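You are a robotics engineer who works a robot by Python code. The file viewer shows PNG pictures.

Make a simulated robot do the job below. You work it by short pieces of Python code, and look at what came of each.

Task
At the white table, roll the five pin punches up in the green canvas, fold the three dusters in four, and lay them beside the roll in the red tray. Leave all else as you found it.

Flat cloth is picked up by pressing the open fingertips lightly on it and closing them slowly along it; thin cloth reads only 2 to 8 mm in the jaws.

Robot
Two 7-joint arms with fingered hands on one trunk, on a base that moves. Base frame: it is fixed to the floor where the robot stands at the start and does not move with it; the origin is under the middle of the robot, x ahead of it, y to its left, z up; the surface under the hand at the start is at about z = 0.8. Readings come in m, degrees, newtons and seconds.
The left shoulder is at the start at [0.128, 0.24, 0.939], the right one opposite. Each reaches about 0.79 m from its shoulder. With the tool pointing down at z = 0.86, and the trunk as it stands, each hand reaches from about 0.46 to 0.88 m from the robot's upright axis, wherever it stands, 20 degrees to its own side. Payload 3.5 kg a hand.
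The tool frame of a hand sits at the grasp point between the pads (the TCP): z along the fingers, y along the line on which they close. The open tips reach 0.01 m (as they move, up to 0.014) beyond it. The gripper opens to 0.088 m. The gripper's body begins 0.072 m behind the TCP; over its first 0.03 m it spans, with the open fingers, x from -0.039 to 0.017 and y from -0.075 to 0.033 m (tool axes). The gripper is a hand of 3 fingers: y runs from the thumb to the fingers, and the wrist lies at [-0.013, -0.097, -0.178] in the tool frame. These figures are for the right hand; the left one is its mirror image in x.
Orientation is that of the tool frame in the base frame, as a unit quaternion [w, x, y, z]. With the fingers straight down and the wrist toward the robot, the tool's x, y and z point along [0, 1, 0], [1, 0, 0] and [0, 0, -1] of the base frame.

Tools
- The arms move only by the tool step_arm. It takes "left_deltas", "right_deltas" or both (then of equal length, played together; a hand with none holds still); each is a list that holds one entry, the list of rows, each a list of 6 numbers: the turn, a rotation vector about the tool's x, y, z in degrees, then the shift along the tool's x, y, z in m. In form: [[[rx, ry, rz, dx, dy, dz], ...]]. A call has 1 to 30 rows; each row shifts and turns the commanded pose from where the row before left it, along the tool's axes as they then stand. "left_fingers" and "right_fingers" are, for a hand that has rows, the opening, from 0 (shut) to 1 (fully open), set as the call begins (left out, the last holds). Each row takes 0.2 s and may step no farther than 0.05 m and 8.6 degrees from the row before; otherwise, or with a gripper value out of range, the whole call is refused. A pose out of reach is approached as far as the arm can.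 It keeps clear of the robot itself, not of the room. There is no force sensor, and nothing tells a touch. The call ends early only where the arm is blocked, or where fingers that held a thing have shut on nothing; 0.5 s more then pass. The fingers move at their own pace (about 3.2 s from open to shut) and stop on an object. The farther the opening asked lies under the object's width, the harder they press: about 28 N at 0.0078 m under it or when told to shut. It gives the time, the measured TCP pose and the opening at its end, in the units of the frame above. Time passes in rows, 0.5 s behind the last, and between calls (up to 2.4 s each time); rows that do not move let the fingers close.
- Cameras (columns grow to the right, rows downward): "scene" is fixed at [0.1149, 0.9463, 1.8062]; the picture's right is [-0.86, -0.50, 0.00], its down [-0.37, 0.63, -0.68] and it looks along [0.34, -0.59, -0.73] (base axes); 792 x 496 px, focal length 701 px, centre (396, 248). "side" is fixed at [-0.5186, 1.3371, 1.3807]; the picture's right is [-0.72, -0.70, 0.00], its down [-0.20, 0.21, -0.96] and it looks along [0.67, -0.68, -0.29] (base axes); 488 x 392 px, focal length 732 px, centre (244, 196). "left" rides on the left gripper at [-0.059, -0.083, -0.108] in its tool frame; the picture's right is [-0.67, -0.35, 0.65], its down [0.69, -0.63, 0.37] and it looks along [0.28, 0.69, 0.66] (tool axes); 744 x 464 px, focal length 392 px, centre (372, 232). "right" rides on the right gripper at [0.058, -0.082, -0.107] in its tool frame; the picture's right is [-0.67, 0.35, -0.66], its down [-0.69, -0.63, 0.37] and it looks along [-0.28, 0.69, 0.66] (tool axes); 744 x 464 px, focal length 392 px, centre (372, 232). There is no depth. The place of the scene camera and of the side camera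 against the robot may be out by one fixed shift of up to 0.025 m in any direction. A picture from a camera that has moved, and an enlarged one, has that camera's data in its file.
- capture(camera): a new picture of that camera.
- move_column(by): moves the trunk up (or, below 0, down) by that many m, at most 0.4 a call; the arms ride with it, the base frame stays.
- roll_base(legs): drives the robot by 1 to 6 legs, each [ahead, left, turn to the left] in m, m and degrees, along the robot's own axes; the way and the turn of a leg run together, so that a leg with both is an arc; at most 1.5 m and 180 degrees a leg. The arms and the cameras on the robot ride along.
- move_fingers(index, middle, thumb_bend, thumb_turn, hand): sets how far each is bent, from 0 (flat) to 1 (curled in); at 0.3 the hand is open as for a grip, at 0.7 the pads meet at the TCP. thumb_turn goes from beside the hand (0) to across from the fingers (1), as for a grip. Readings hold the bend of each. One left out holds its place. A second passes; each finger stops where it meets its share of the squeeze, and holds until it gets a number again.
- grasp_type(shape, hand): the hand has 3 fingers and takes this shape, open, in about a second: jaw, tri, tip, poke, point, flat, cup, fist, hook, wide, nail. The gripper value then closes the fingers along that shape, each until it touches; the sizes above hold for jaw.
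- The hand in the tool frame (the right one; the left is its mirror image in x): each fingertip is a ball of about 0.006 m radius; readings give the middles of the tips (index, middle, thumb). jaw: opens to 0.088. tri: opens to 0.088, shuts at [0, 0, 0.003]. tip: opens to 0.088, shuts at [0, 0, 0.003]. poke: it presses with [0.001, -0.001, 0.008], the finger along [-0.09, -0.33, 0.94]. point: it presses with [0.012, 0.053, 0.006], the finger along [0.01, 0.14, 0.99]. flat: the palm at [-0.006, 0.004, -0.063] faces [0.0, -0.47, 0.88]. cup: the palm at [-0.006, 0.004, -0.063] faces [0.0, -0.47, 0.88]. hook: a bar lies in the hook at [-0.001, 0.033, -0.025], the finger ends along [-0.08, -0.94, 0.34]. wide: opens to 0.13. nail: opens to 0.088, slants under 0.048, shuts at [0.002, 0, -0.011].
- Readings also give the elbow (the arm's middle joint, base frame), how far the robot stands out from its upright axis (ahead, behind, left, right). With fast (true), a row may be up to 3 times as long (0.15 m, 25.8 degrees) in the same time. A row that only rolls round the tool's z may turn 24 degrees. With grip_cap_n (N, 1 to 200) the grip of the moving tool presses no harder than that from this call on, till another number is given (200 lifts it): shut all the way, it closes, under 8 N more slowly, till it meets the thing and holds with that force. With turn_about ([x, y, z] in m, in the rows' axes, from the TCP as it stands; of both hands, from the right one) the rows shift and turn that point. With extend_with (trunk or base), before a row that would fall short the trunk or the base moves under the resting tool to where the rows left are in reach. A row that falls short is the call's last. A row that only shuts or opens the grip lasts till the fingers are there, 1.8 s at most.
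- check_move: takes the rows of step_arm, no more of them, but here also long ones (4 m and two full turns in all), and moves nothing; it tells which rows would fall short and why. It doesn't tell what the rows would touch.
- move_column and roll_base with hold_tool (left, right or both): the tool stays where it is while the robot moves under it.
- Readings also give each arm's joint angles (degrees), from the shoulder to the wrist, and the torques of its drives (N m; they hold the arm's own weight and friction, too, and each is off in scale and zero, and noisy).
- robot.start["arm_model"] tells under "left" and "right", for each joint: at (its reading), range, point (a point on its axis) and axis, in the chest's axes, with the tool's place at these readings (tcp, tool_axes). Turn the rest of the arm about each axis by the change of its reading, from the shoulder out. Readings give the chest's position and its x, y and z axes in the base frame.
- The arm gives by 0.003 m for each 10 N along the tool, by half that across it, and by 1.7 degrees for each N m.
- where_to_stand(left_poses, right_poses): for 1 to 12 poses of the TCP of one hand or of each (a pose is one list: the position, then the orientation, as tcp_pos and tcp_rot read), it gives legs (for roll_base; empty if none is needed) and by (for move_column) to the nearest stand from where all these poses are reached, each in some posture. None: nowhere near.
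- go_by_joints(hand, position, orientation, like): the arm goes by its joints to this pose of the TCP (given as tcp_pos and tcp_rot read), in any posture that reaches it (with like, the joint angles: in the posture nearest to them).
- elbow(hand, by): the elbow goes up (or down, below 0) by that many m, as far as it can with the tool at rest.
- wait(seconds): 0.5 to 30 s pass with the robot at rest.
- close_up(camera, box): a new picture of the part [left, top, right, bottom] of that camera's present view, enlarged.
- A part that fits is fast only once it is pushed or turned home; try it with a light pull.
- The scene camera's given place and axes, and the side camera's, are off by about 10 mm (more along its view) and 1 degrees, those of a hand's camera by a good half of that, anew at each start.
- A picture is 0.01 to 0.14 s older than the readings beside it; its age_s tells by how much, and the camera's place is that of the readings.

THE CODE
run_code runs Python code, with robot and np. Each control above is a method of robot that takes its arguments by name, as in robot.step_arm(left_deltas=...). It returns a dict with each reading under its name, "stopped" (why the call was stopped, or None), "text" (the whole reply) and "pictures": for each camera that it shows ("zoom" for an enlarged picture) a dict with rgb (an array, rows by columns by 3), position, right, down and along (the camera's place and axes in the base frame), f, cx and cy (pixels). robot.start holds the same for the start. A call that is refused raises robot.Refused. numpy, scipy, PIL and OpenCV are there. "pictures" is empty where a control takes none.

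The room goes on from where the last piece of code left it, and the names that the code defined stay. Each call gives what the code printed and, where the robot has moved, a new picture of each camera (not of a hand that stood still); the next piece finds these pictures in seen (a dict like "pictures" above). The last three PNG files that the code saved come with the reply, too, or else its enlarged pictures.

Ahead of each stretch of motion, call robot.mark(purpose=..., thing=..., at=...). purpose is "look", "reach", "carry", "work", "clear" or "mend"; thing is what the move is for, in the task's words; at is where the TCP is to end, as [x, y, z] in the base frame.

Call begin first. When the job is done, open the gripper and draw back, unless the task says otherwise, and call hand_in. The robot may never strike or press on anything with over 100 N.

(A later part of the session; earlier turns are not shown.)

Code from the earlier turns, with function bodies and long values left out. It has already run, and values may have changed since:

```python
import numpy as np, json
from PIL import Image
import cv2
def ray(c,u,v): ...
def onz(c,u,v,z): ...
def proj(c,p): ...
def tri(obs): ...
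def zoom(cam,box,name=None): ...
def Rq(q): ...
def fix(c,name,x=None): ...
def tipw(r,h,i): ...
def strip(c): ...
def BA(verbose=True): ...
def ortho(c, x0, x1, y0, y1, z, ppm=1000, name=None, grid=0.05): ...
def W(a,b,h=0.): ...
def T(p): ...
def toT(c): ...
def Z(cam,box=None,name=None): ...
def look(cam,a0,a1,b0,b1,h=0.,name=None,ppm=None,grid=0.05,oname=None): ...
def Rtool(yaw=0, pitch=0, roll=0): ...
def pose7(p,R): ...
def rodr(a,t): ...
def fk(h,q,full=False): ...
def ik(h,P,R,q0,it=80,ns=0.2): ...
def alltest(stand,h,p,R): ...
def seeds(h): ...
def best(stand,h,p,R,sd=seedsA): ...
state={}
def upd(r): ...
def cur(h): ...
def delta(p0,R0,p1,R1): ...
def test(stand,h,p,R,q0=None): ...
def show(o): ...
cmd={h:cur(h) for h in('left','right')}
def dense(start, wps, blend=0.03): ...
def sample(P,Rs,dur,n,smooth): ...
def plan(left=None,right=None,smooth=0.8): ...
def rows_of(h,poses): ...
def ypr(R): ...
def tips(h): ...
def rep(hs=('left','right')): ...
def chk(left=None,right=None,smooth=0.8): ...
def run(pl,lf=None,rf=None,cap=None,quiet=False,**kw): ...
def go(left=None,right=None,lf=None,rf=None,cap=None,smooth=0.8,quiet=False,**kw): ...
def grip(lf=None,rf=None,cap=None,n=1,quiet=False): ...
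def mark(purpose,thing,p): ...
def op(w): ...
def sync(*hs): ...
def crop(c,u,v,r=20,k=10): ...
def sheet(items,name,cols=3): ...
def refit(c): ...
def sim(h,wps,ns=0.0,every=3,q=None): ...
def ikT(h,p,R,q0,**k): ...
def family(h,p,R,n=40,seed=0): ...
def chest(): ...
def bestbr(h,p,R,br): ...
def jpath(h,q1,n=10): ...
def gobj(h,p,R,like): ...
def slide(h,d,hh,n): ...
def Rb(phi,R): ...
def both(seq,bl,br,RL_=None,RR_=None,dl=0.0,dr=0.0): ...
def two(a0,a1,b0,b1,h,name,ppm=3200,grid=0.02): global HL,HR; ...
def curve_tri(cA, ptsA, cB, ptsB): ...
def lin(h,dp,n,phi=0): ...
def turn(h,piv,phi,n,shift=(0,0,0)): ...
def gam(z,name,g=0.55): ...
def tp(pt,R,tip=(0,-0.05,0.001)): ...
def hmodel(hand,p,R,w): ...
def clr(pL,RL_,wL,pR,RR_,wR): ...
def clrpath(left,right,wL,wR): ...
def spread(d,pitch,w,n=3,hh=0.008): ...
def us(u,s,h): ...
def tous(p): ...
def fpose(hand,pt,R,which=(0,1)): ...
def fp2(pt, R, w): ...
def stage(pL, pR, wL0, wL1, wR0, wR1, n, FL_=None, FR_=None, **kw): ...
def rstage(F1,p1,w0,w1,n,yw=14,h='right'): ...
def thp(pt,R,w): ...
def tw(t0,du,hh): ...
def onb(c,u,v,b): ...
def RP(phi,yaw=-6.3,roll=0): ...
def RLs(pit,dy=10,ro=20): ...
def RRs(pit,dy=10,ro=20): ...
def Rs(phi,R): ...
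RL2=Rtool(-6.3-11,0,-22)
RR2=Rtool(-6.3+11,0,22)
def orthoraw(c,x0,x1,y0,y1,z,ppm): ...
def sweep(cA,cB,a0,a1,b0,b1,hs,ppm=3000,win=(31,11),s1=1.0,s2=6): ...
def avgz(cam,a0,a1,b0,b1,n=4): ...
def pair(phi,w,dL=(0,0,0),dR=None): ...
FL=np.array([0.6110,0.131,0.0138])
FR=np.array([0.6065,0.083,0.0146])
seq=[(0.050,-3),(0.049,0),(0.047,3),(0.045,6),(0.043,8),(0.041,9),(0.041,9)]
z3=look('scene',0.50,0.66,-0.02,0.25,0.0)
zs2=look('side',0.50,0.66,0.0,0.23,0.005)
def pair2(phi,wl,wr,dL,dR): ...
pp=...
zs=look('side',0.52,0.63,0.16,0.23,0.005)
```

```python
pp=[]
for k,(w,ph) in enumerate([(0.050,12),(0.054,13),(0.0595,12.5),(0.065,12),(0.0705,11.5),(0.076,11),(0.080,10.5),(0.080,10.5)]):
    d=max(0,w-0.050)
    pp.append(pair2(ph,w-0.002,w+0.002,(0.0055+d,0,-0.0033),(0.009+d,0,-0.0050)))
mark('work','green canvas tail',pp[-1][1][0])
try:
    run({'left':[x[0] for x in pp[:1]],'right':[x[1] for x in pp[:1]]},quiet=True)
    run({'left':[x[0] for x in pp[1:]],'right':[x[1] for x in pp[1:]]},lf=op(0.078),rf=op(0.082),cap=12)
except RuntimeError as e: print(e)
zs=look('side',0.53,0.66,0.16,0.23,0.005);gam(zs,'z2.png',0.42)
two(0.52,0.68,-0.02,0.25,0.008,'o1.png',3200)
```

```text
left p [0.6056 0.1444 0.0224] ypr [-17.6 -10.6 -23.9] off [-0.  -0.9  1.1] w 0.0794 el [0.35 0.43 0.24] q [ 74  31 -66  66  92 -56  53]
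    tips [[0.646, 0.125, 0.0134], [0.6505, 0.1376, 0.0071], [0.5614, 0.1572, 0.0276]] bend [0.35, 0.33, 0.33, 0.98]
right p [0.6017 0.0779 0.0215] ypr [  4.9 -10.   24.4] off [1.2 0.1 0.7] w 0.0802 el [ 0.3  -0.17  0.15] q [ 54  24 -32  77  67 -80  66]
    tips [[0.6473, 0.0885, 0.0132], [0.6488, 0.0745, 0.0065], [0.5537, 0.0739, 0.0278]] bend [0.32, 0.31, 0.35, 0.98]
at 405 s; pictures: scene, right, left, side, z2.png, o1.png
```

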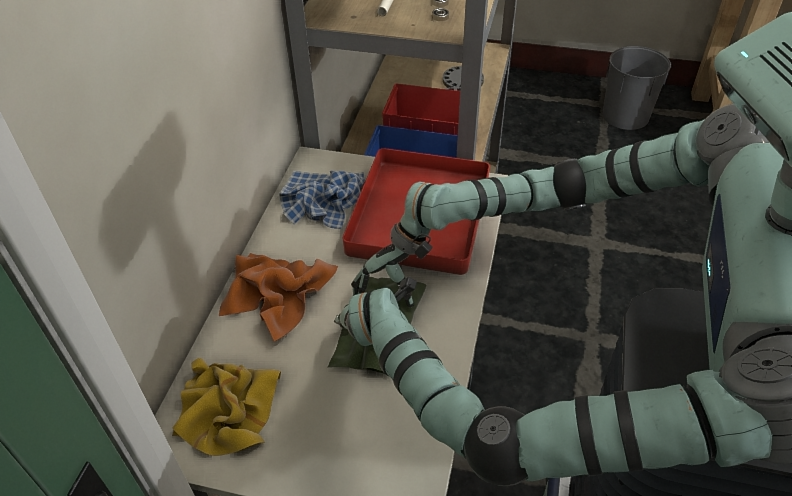

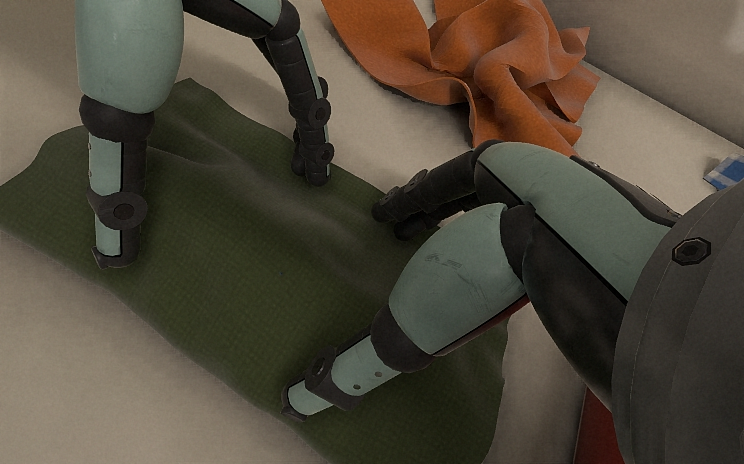

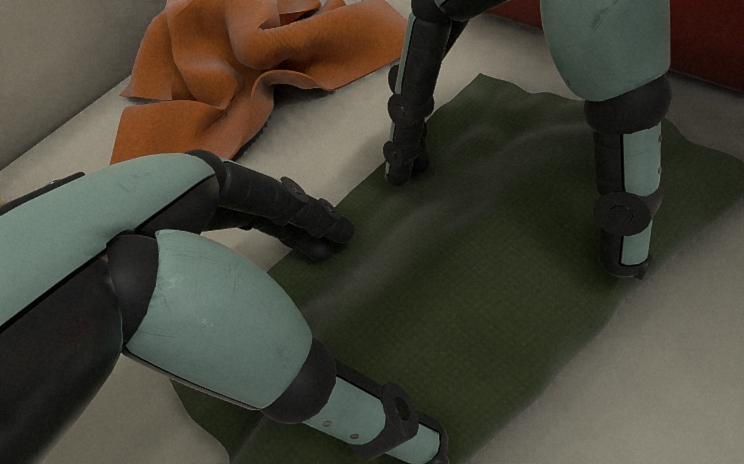

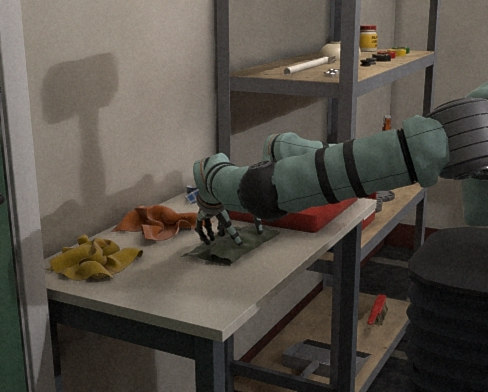

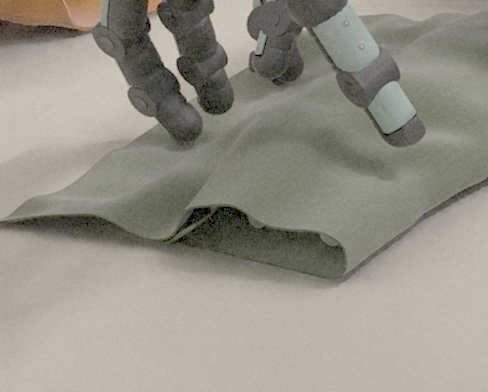

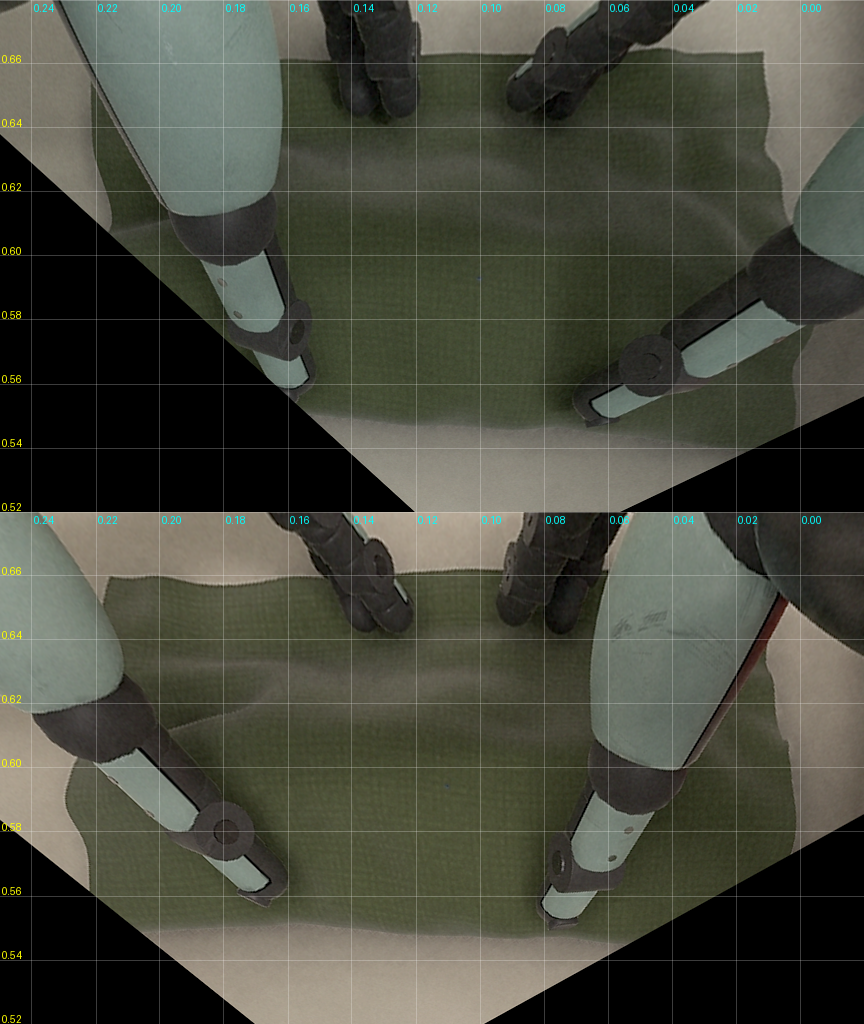

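```python
print('P3',onb(zs,331,238,0.205),'pin',onb(zs,257,224,0.198),'fold',onb(zs,170,242,0.222),'rear',onb(zs,347,262,0.222),'top',onb(zs,220,205,0.222))
zs3=look('side',0.56,0.64,0.19,0.23,0.0);gam(zs3,'z2.png',0.38)
cA=avgz('left',0.54,0.66,0.085,0.15);cB=avgz('right',0.54,0.66,0.085,0.15)
def profile(cA,cB,a0,a1,bs,b0,b1,name,h1=0.04):
    hs=np.arange(-0.002,h1,0.0005);V=sweep(cA,cB,a0,a1,b0,b1,hs,win=(61,5),s1=0.8,s2=4);ims=[]
    for b in bs:
        j=int((b1-b)*3000);S=V[::-1,::-1,j];Wd=int((a1-a0)*8000);Hh=int((h1+0.002)*8000)
        im=cv2.resize((np.clip(S,0,1)*255).astype('u1'),(Wd,Hh),interpolation=cv2.INTER_LINEAR);im=np.dstack([im]*3).copy()
        for a in np.arange(np.ceil(a0*100)/100,a1,0.01):
            x=int((a-a0)*8000);cv2.line(im,(x,Hh-10),(x,Hh),(255,255,0));cv2.putText(im,'%.2f'%a,(x-14,Hh-14),0,0.35,(255,255,0))
        for h in np.arange(0,h1,0.01):
            y=int((h1-h)*8000);cv2.line(im,(0,y),(Wd,y),(0,120,255))
        ims.append(im)
    Image.fromarray(np.vstack(ims)).save(name)
profile(cA,cB,0.54,0.66,(0.125,0.11),0.085,0.15,'o1.png')
gam(cB,'z1.png',0.5)
```

```text
P3 [0.5599 0.205  0.0097] pin [0.5894 0.198  0.0064] fold [0.6056 0.222  0.0061] rear [0.545  0.222  0.0109] top [0.5879 0.222  0.0212]
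at 405 s; pictures: z2.png, o1.png, z1.png
```

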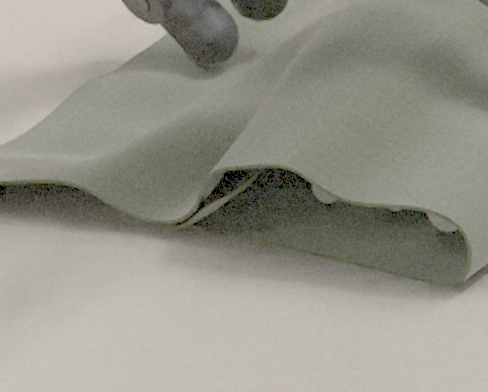

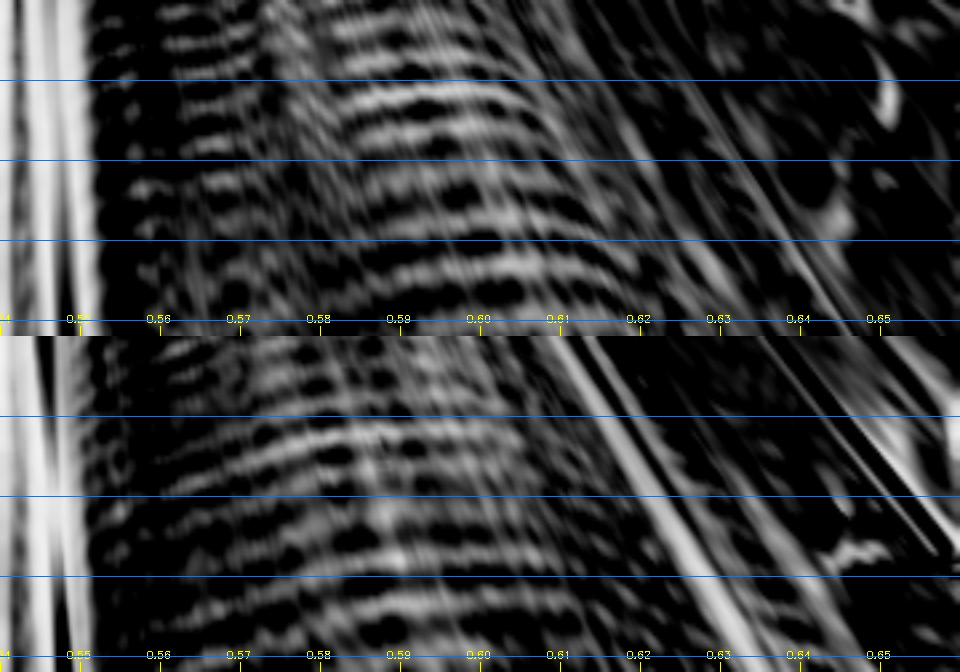

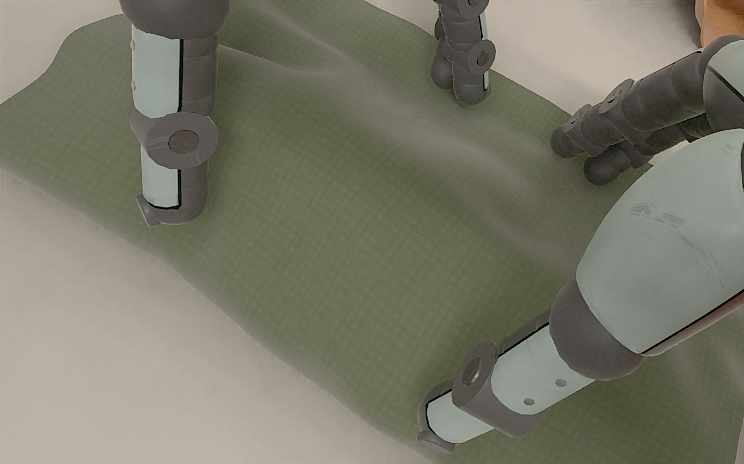

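```python
RL3=Rtool(-11,0,-20);RR3=Rtool(7,0,20)
def pair3(phi,w,fl,fr):
    a,b=Rb(phi,RL3),Rb(phi,RR3)
    return (np.array(fp2(fl,a,w)),a),(np.array(fp2(fr,b,w)),b)
A=pair3(6,0.080,(0.640,0.136,0.022),(0.640,0.082,0.022))
B=pair3(2,0.080,(0.628,0.144,0.024),(0.625,0.084,0.024))
C=pair3(-2.5,0.080,(0.6265,0.145,0.0120),(0.6235,0.084,0.0118))
wl=[(A[0][0],A[0][1],0.005),(B[0][0],B[0][1],0.006),(C[0][0],C[0][1],0.005)]
wr=[(A[1][0],A[1][1],0.005),(B[1][0],B[1][1],0.006),(C[1][0],C[1][1],0.005)]
print(clrpath(wl,wr,0.08,0.08),clr(*C[0],0.03,*C[1],0.03))
for h,(p,R) in(('left',C[0]),('right',C[1])): print(h,np.round(p,4),np.round([p+R@np.array(t) for t in state[h+'_fingertips']],4).tolist())
mark('reach','green canvas roll',C[1][0])
go(wl,wr)
zs=look('side',0.53,0.66,0.16,0.23,0.005);gam(zs,'z2.png',0.42)
two(0.52,0.68,-0.02,0.25,0.008,'o1.png',3200)
```

```text
(np.float64(0.018), 12, 12) (np.float64(0.024), 12, 12)
left [0.582  0.1548 0.0131] [[0.6252, 0.1401, 0.0139], [0.6297, 0.1533, 0.0089], [0.5366, 0.1626, 0.0076]]
right [0.5784 0.0774 0.0128] [[0.6242, 0.0897, 0.0142], [0.6277, 0.0754, 0.0089], [0.5303, 0.0714, 0.0086]]
left p [0.5813 0.1537 0.0138] ypr [-11.    2.2 -19.5] off [-0.7 -1.   0.7] w 0.0783 el [0.33 0.48 0.23] q [ 69  39 -71  87  56 -52  85]
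    tips [[0.6245, 0.1391, 0.0144], [0.6271, 0.1524, 0.0089], [0.5359, 0.1616, 0.0085]] bend [0.35, 0.35, 0.33, 0.98]
right p [0.5789 0.0772 0.0122] ypr [ 6.8  2.2 19.5] off [ 0.5 -0.2 -0.6] w 0.0794 el [ 0.27 -0.2   0.13] q [ 46  27 -35  91  51 -73  68]
    tips [[0.6248, 0.0893, 0.0132], [0.6265, 0.0752, 0.0082], [0.5308, 0.0713, 0.0082]] bend [0.32, 0.33, 0.35, 0.98]
at 407 s; pictures: scene, right, left, side, z2.png, o1.png
```

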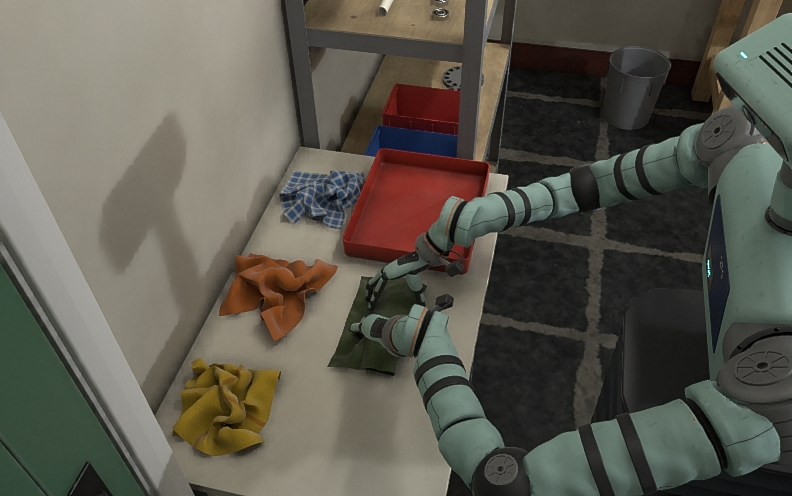

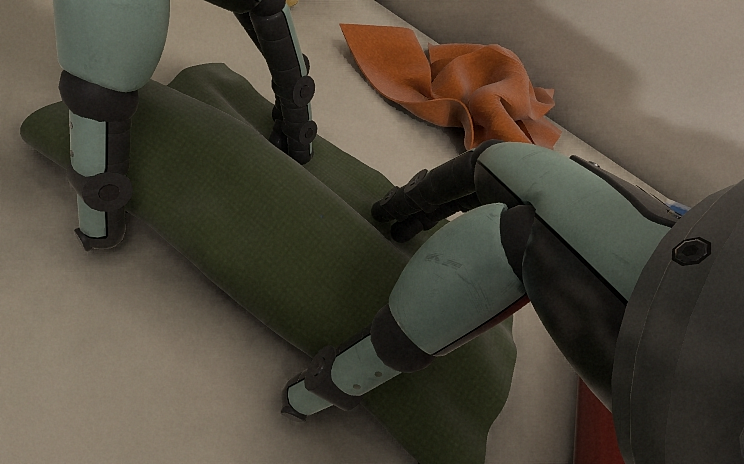

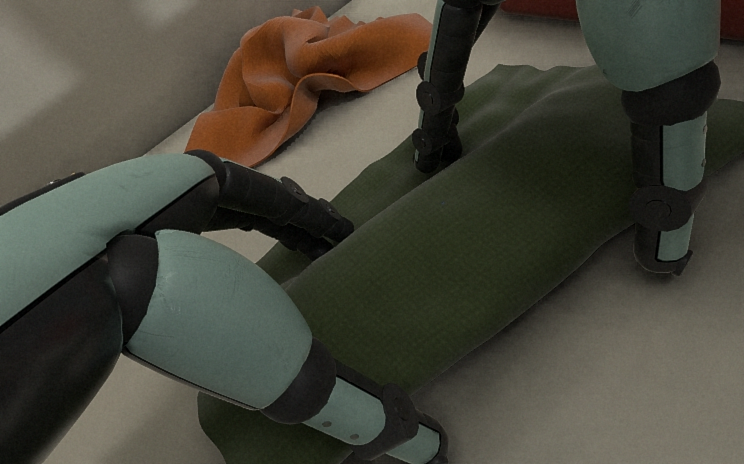

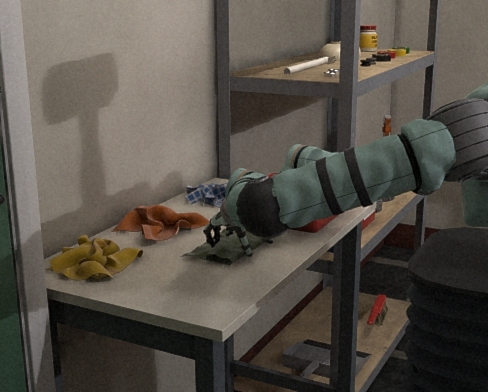

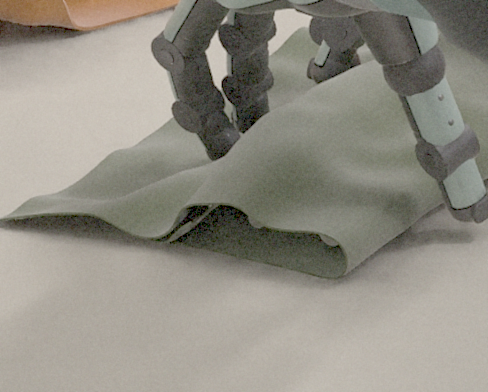

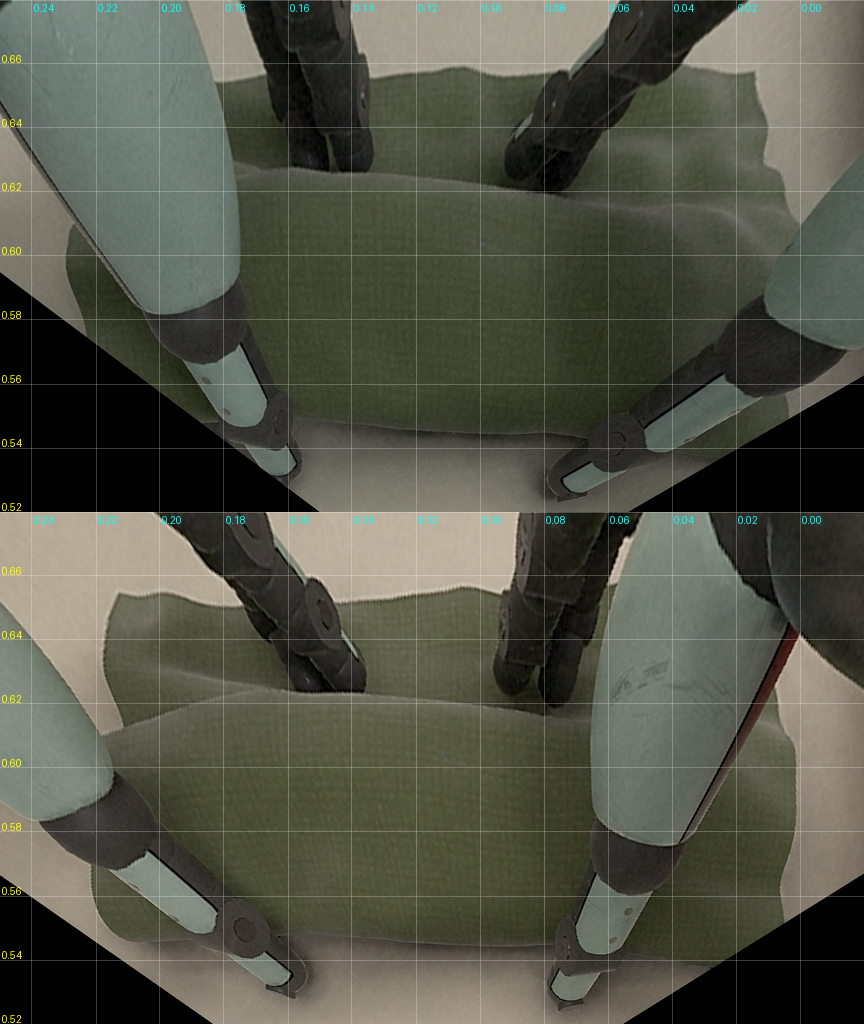

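```python
pL,pR=cmd['left'][0].copy(),cmd['right'][0].copy()
RLc,RRc=Rb(-4,RL3),Rb(-4,RR3)
pL1=pL+[0,0,-0.0005];pR1=pR+[0.001,0,0.0002]
mark('reach','green canvas roll',pR1)
run({'left':[(pL1,RLc)]*8,'right':[(pR1,RRc)]*8},lf=0,rf=0,cap=12)
zs=look('side',0.53,0.66,0.16,0.23,0.005);gam(zs,'z2.png',0.42)
```

```text
left p [0.5818 0.1532 0.0138] ypr [-11.    3.7 -19.3] off [-0.1 -1.6  1.2] w 0.0524 el [0.33 0.48 0.23] q [ 68  39 -70  88  53 -51  86]
    tips [[0.6103, 0.1427, 0.0148], [0.6094, 0.155, 0.0088], [0.5444, 0.159, 0.0102]] bend [0.48, 0.5, 0.43, 0.99]
right p [0.5806 0.0775 0.0133] ypr [ 6.8  3.6 19.8] off [1.2 0.1 0.3] w 0.0528 el [ 0.27 -0.2   0.13] q [ 45  27 -35  91  50 -71  67]
    tips [[0.6081, 0.0871, 0.013], [0.6116, 0.0743, 0.0087], [0.5414, 0.0741, 0.0093]] bend [0.49, 0.48, 0.43, 0.99]
at 410 s; pictures: scene, right, left, side, z2.png
```

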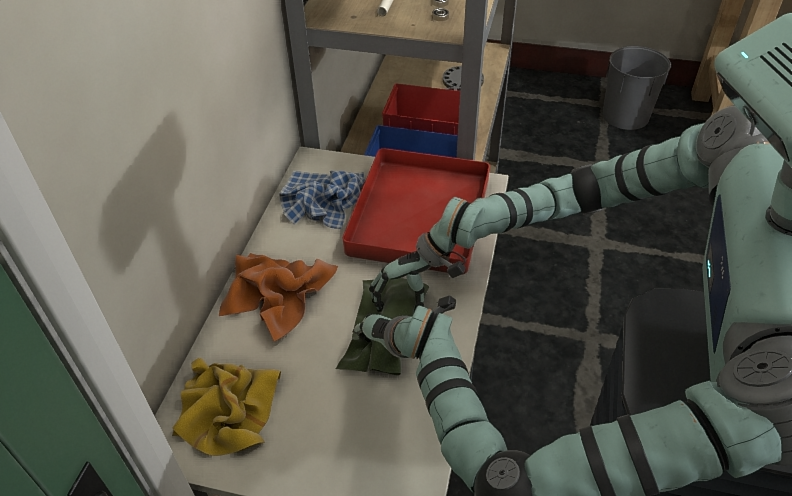

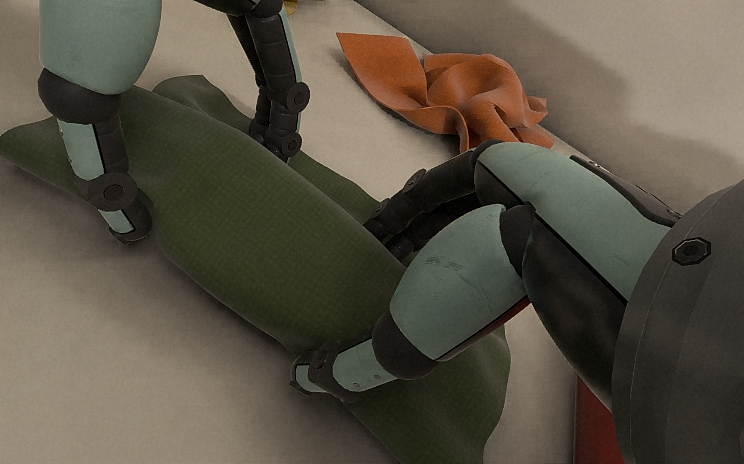

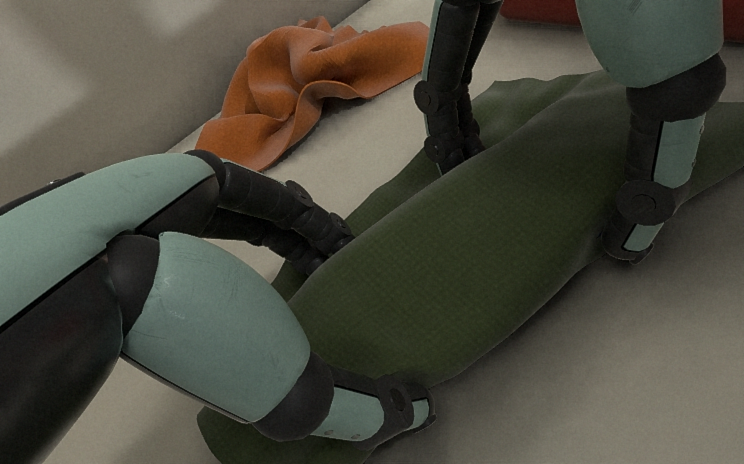

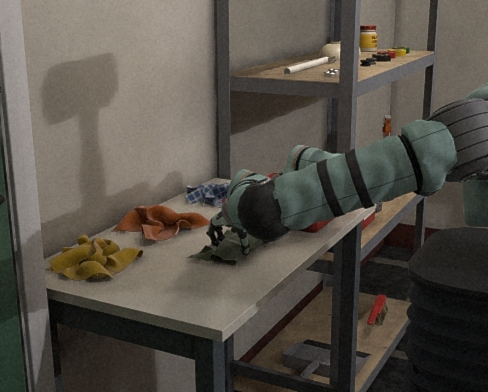

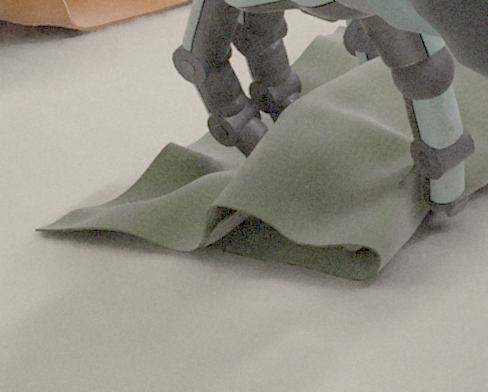

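```python
mark('carry','green canvas roll',(0.535,-0.217,0.03))
try: run({h:lin(h,(0,0,0.030),12,6) for h in('left','right')})
except RuntimeError as e: print(e)
zs=look('side',0.53,0.66,0.05,0.23,0.015);gam(zs,'z2.png',0.42)
```

```text
left p [0.5814 0.1543 0.0429] ypr [-11.   -2.  -20.4] off [-0.5 -0.4  0.3] w 0.0053 el [0.34 0.48 0.26] q [ 73  40 -70  88  68 -56  82]
    tips [[0.5835, 0.1482, 0.0429], [0.5847, 0.1618, 0.0373], [0.5735, 0.1544, 0.0424]] bend [0.71, 0.72, 0.65, 1.0]
right p [0.5808 0.077  0.043 ] ypr [ 7.  -1.8 20.1] off [ 1.5 -0.4 -0. ] w 0.0042 el [ 0.29 -0.2   0.15] q [ 50  28 -34  91  60 -81  70]
    tips [[0.5825, 0.0832, 0.0426], [0.5827, 0.0689, 0.0393], [0.5739, 0.0776, 0.0429]] bend [0.71, 0.72, 0.65, 1.0]
at 414 s; pictures: scene, right, left, side, z2.png
```

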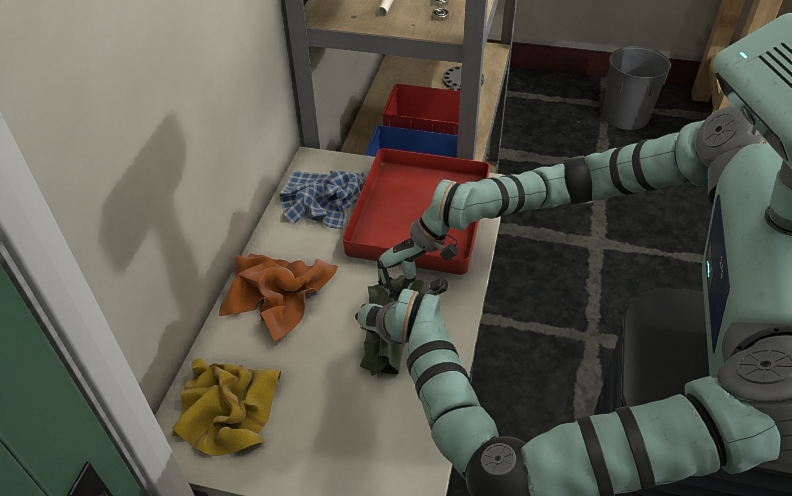

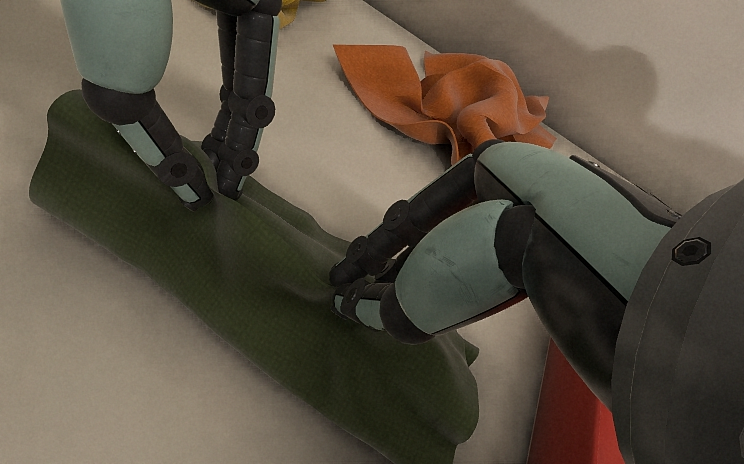

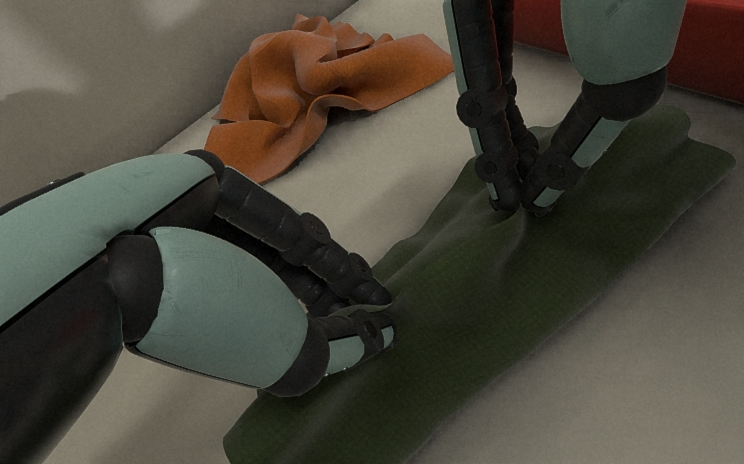

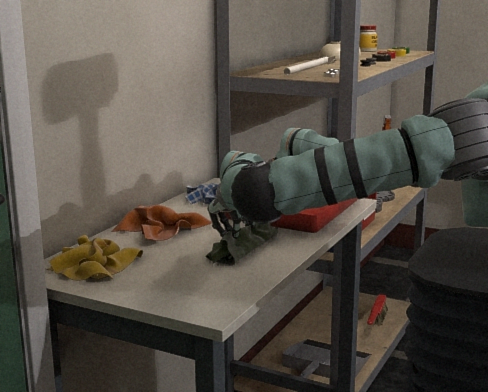

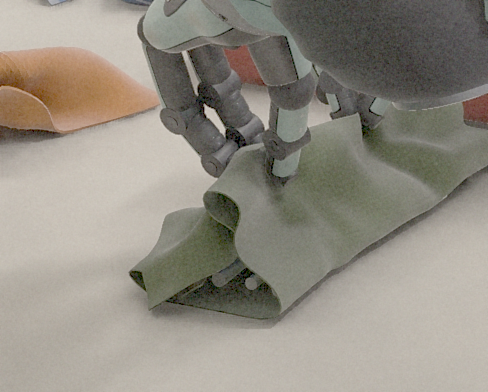

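```python
print('pins',onb(zs,250,284,0.203),onb(zs,218,280,0.198),'rear',onb(zs,280,308,0.222),'tail',onb(zs,150,308,0.222),onb(zs,130,275,0.222),'loop',onb(zs,210,195,0.222),onb(zs,236,235,0.222))
zs3=look('side',0.54,0.64,0.19,0.23,0.01);gam(zs3,'z2.png',0.36)
two(0.52,0.68,-0.02,0.25,0.008,'o1.png',3200)
z3=look('scene',0.52,0.66,-0.02,0.25,0.0);gam(z3,'z3.png',0.5)
```

```text
pins [0.561  0.203  0.0113] [0.5784 0.198  0.0081] rear [0.537  0.222  0.0124] tail [0.5958 0.222  0.0016] [0.6047 0.222  0.014 ] loop [0.5675 0.222  0.054 ] [0.5562 0.222  0.0393]
at 414 s; pictures: z2.png, o1.png, z3.png
```

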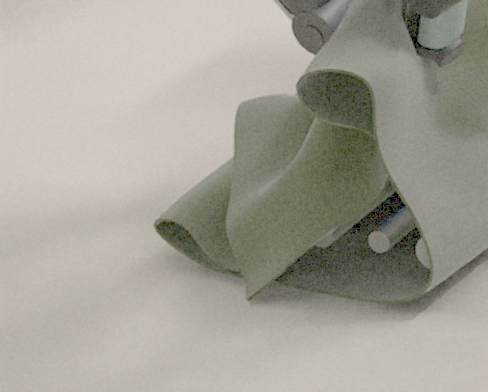

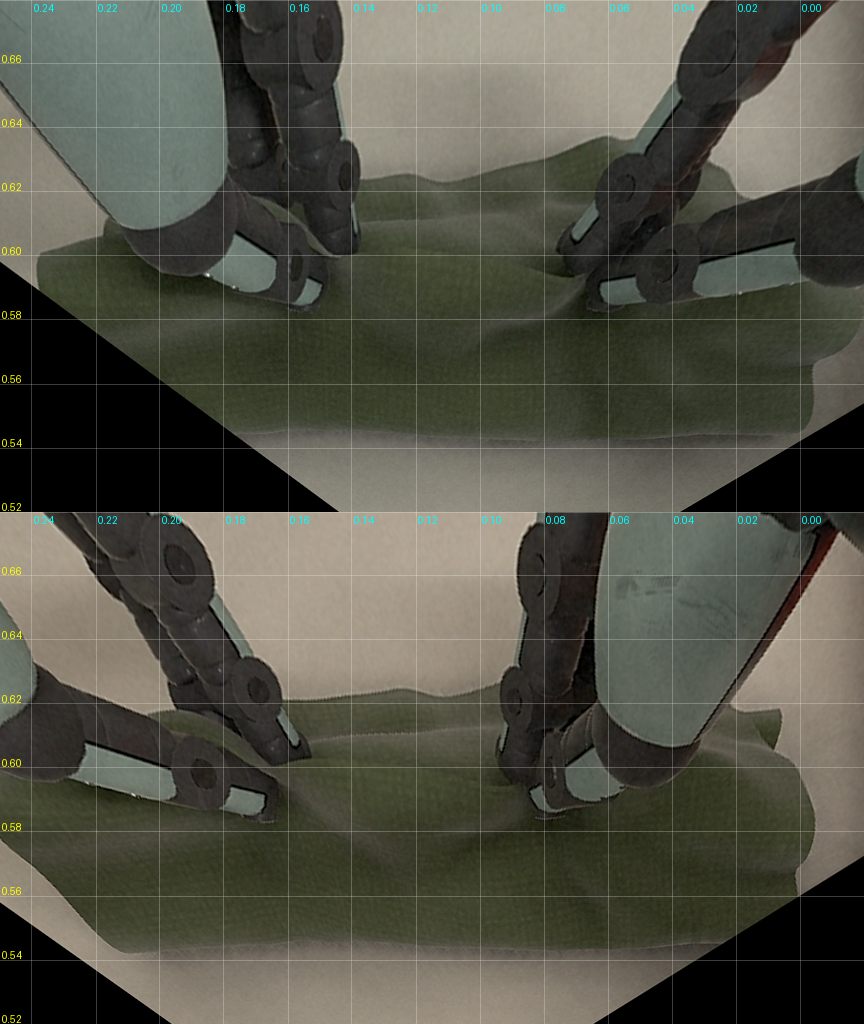

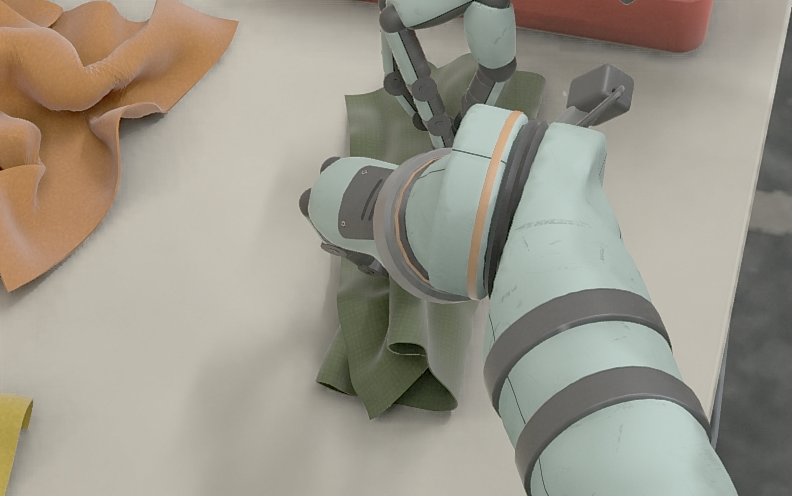

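```python
mark('mend','green canvas roll',(0.62,0.078,0.035))
pl={}
for h in('left','right'):
    p,R=cmd[h]
    pl[h]=[(p+np.array([0.0045*k,0,-0.0018*k]),R) for k in(1,2,3,4)]
run(pl,quiet=True)
pl={}
for h in('left','right'):
    p,R=cmd[h]
    pl[h]=[(p+np.array([0.0027*k,0,0.0002*k]),Rb(1.2*k,R)) for k in range(1,9)]
try: run(pl,lf=op(0.048),rf=op(0.048))
except RuntimeError as e: print(e)
zs=look('side',0.53,0.66,0.12,0.23,0.012);gam(zs,'z2.png',0.42)
two(0.52,0.68,-0.02,0.25,0.004,'o1.png',3200)
```

```text
left p [0.6213 0.154  0.0377] ypr [-11.3 -11.4 -22.5] off [-0.2 -0.8  0.7] w 0.0486 el [0.36 0.43 0.26] q [ 78  32 -69  65  91 -58  62]
    tips [[0.6487, 0.1431, 0.0309], [0.6507, 0.1562, 0.0249], [0.5909, 0.1585, 0.0415]] bend [0.48, 0.48, 0.48, 1.0]
right p [0.6198 0.0777 0.037 ] ypr [  7.3 -11.4  21.7] off [ 0.8  0.3 -0.4] w 0.0486 el [ 0.32 -0.16  0.18] q [ 60  24 -33  70  72 -82  62]
    tips [[0.6482, 0.0874, 0.0299], [0.6475, 0.0739, 0.0242], [0.5883, 0.0753, 0.0404]] bend [0.48, 0.48, 0.48, 1.0]
at 418 s; pictures: scene, right, left, side, z2.png, o1.png
```

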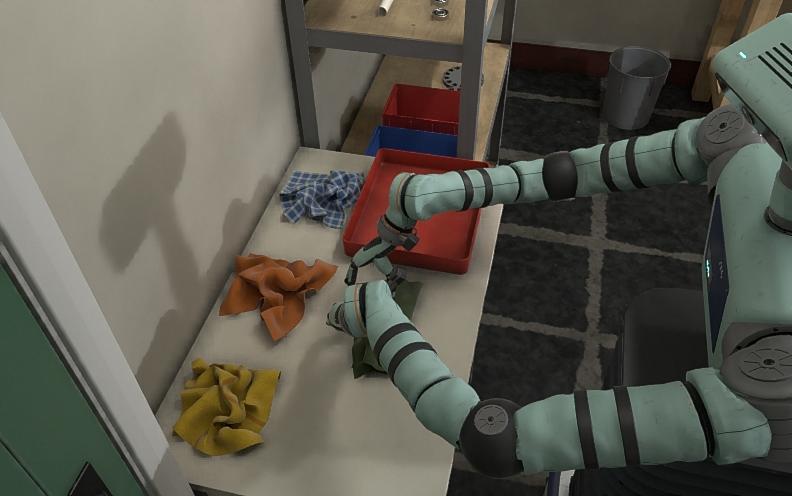

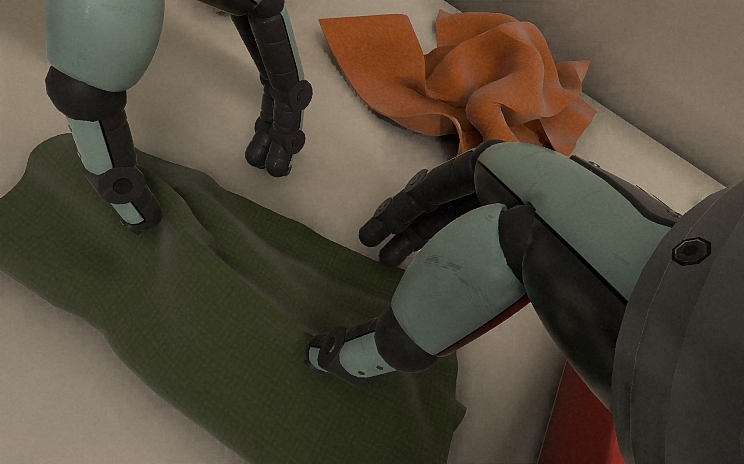

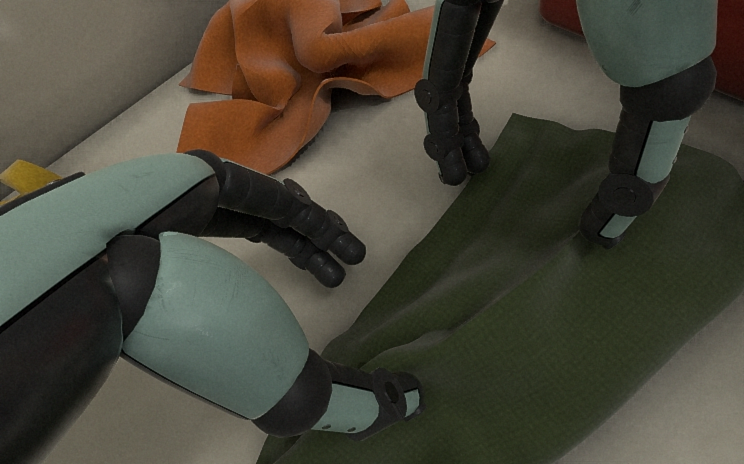

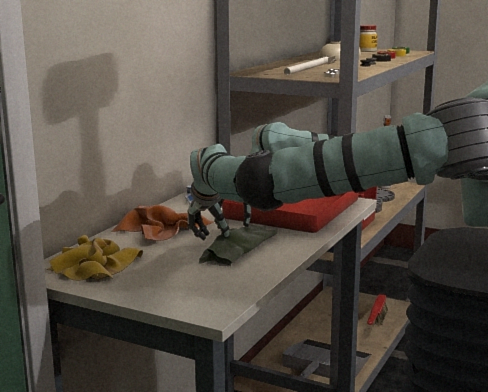

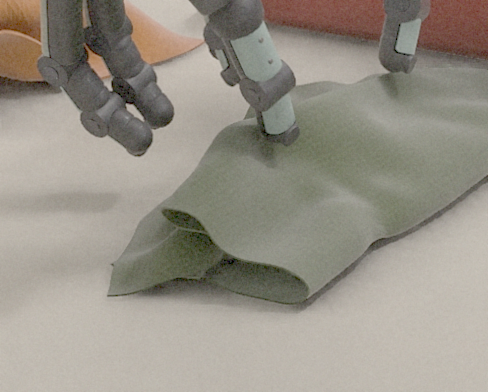

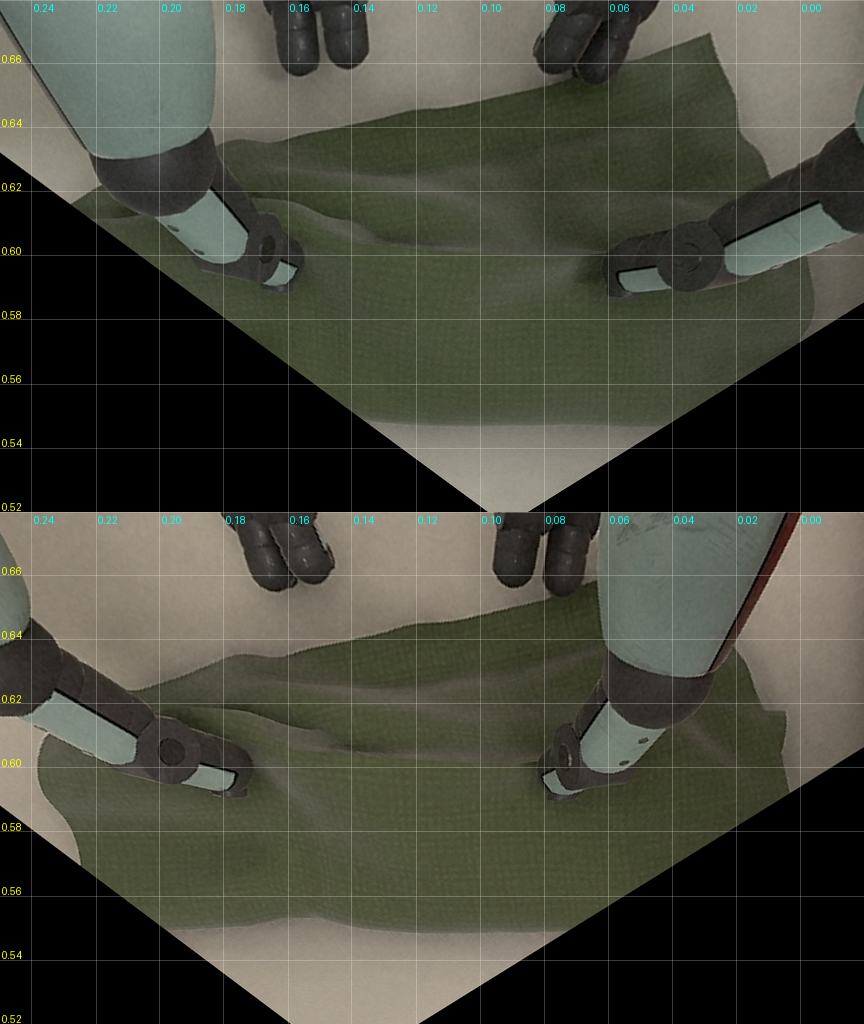

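```python
RL4=Rtool(-12,0,-14)
def PL(phi,w,f,R0=None):
    R=Rb(phi,RL4 if R0 is None else R0);return np.array(fp2(f,R,w)),R
a=PL(20,0.056,(0.634,0.168,0.024));b=PL(23,0.058,(0.6275,0.172,0.016));c=PL(24,0.058,(0.6275,0.172,0.0092))
wl=[(*a,0.008),(*b,0.005),(*c,0.004)]
print(clrpath(wl,None,0.058,0.048))
mark('mend','green canvas tail',c[0])
go(left=wl,lf=op(0.058),quiet=True)
pl=[PL(ph,w,(0.6275+d,0.172+0.1*d,0.0090)) for w,ph,d in[(0.0635,23,0.005),(0.069,22,0.010),(0.0745,21,0.015),(0.080,20,0.020),(0.083,19,0.025),(0.083,19,0.029),(0.083,19,0.031)]]
run({'left':pl},lf=op(0.083))
zs=look('side',0.53,0.66,0.12,0.23,0.012);gam(zs,'z2.png',0.42)
two(0.52,0.68,-0.02,0.25,0.004,'o1.png',3200)
```

```text
(np.float64(0.025), 12, 12)
left p [0.6163 0.1844 0.0282] ypr [-13.  -18.6 -18.1] off [ 0.1 -1.3  1.3] w 0.0817 el [0.36 0.43 0.26] q [ 79  31 -68  59 100 -68  56]
    tips [[0.6574, 0.1689, 0.0117], [0.6615, 0.1816, 0.0075], [0.5711, 0.1946, 0.0417]] bend [0.32, 0.31, 0.33, 0.97]
at 422 s; pictures: scene, left, side, z2.png, o1.png
```

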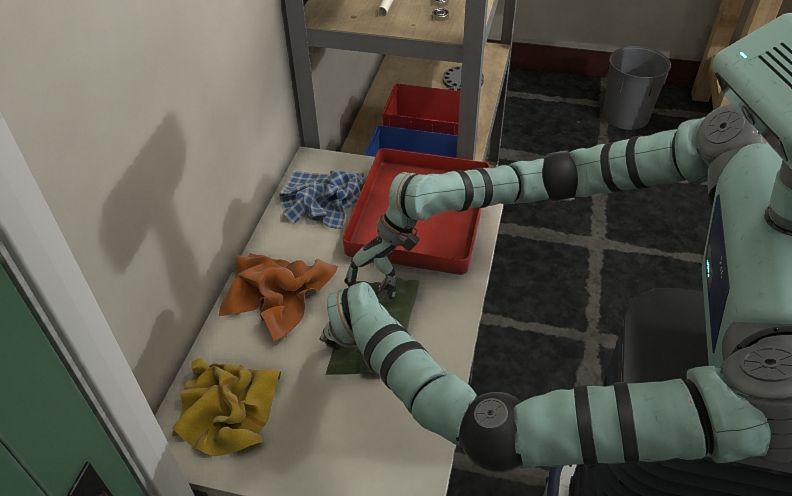

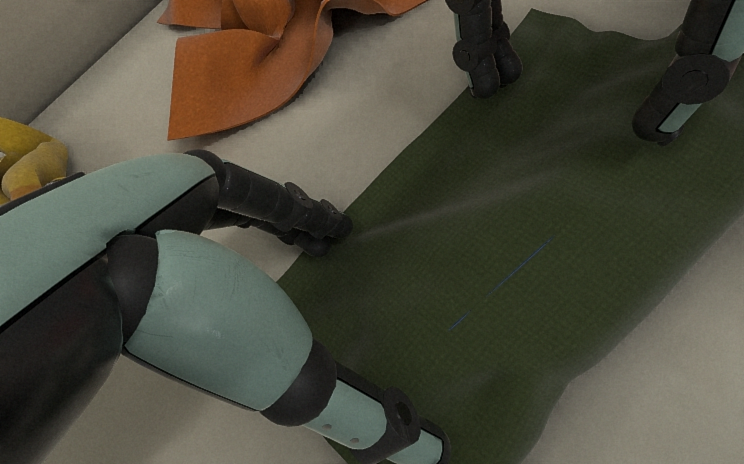

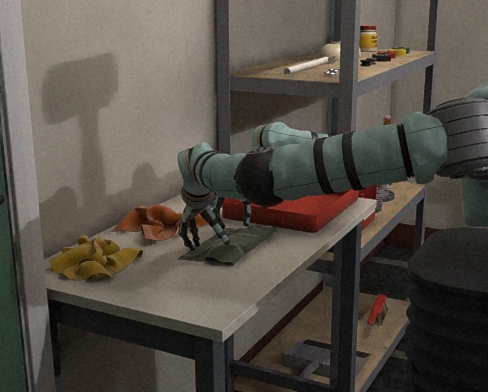

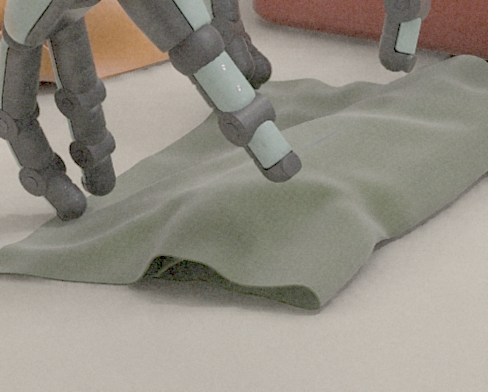

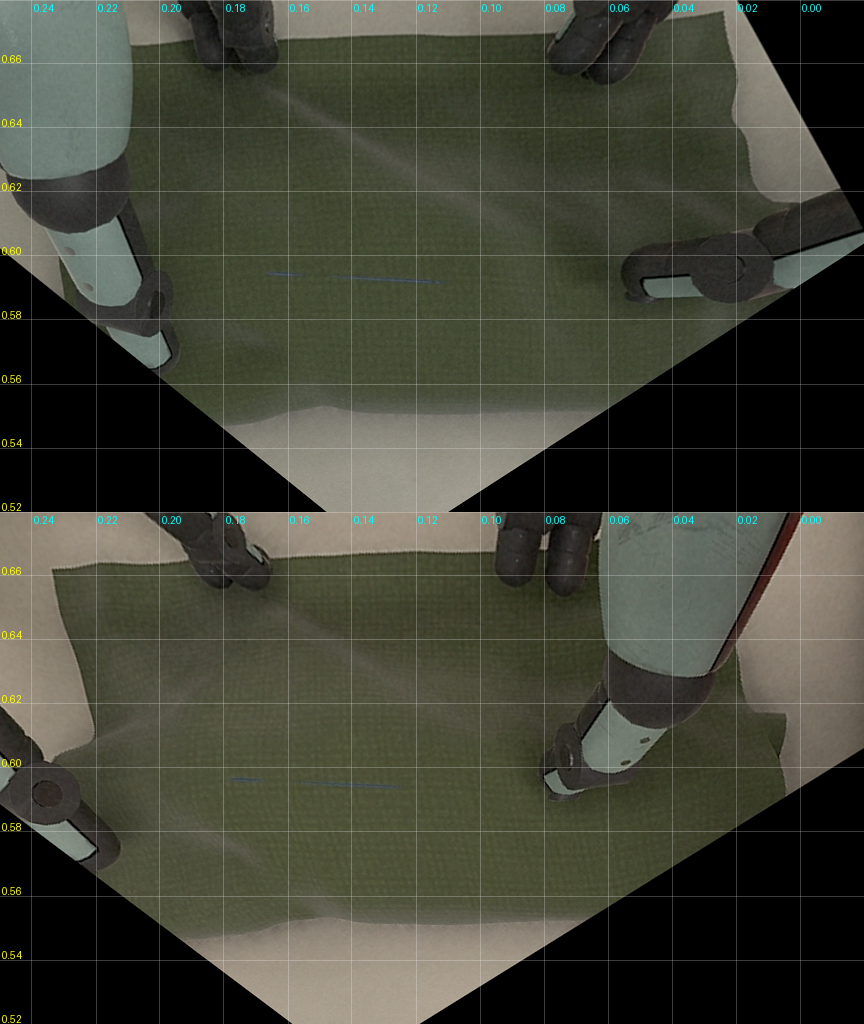

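```python
z3=look('scene',0.54,0.68,-0.01,0.06,0.0);gam(z3,'z3.png',0.5)
zr=look('right',0.56,0.68,-0.01,0.04,0.0);gam(zr,'z1.png',0.5)
zs3=look('side',0.56,0.63,0.20,0.23,0.0);gam(zs3,'z2.png',0.36)
```

```text
at 422 s; pictures: z3.png, z1.png, z2.png
```

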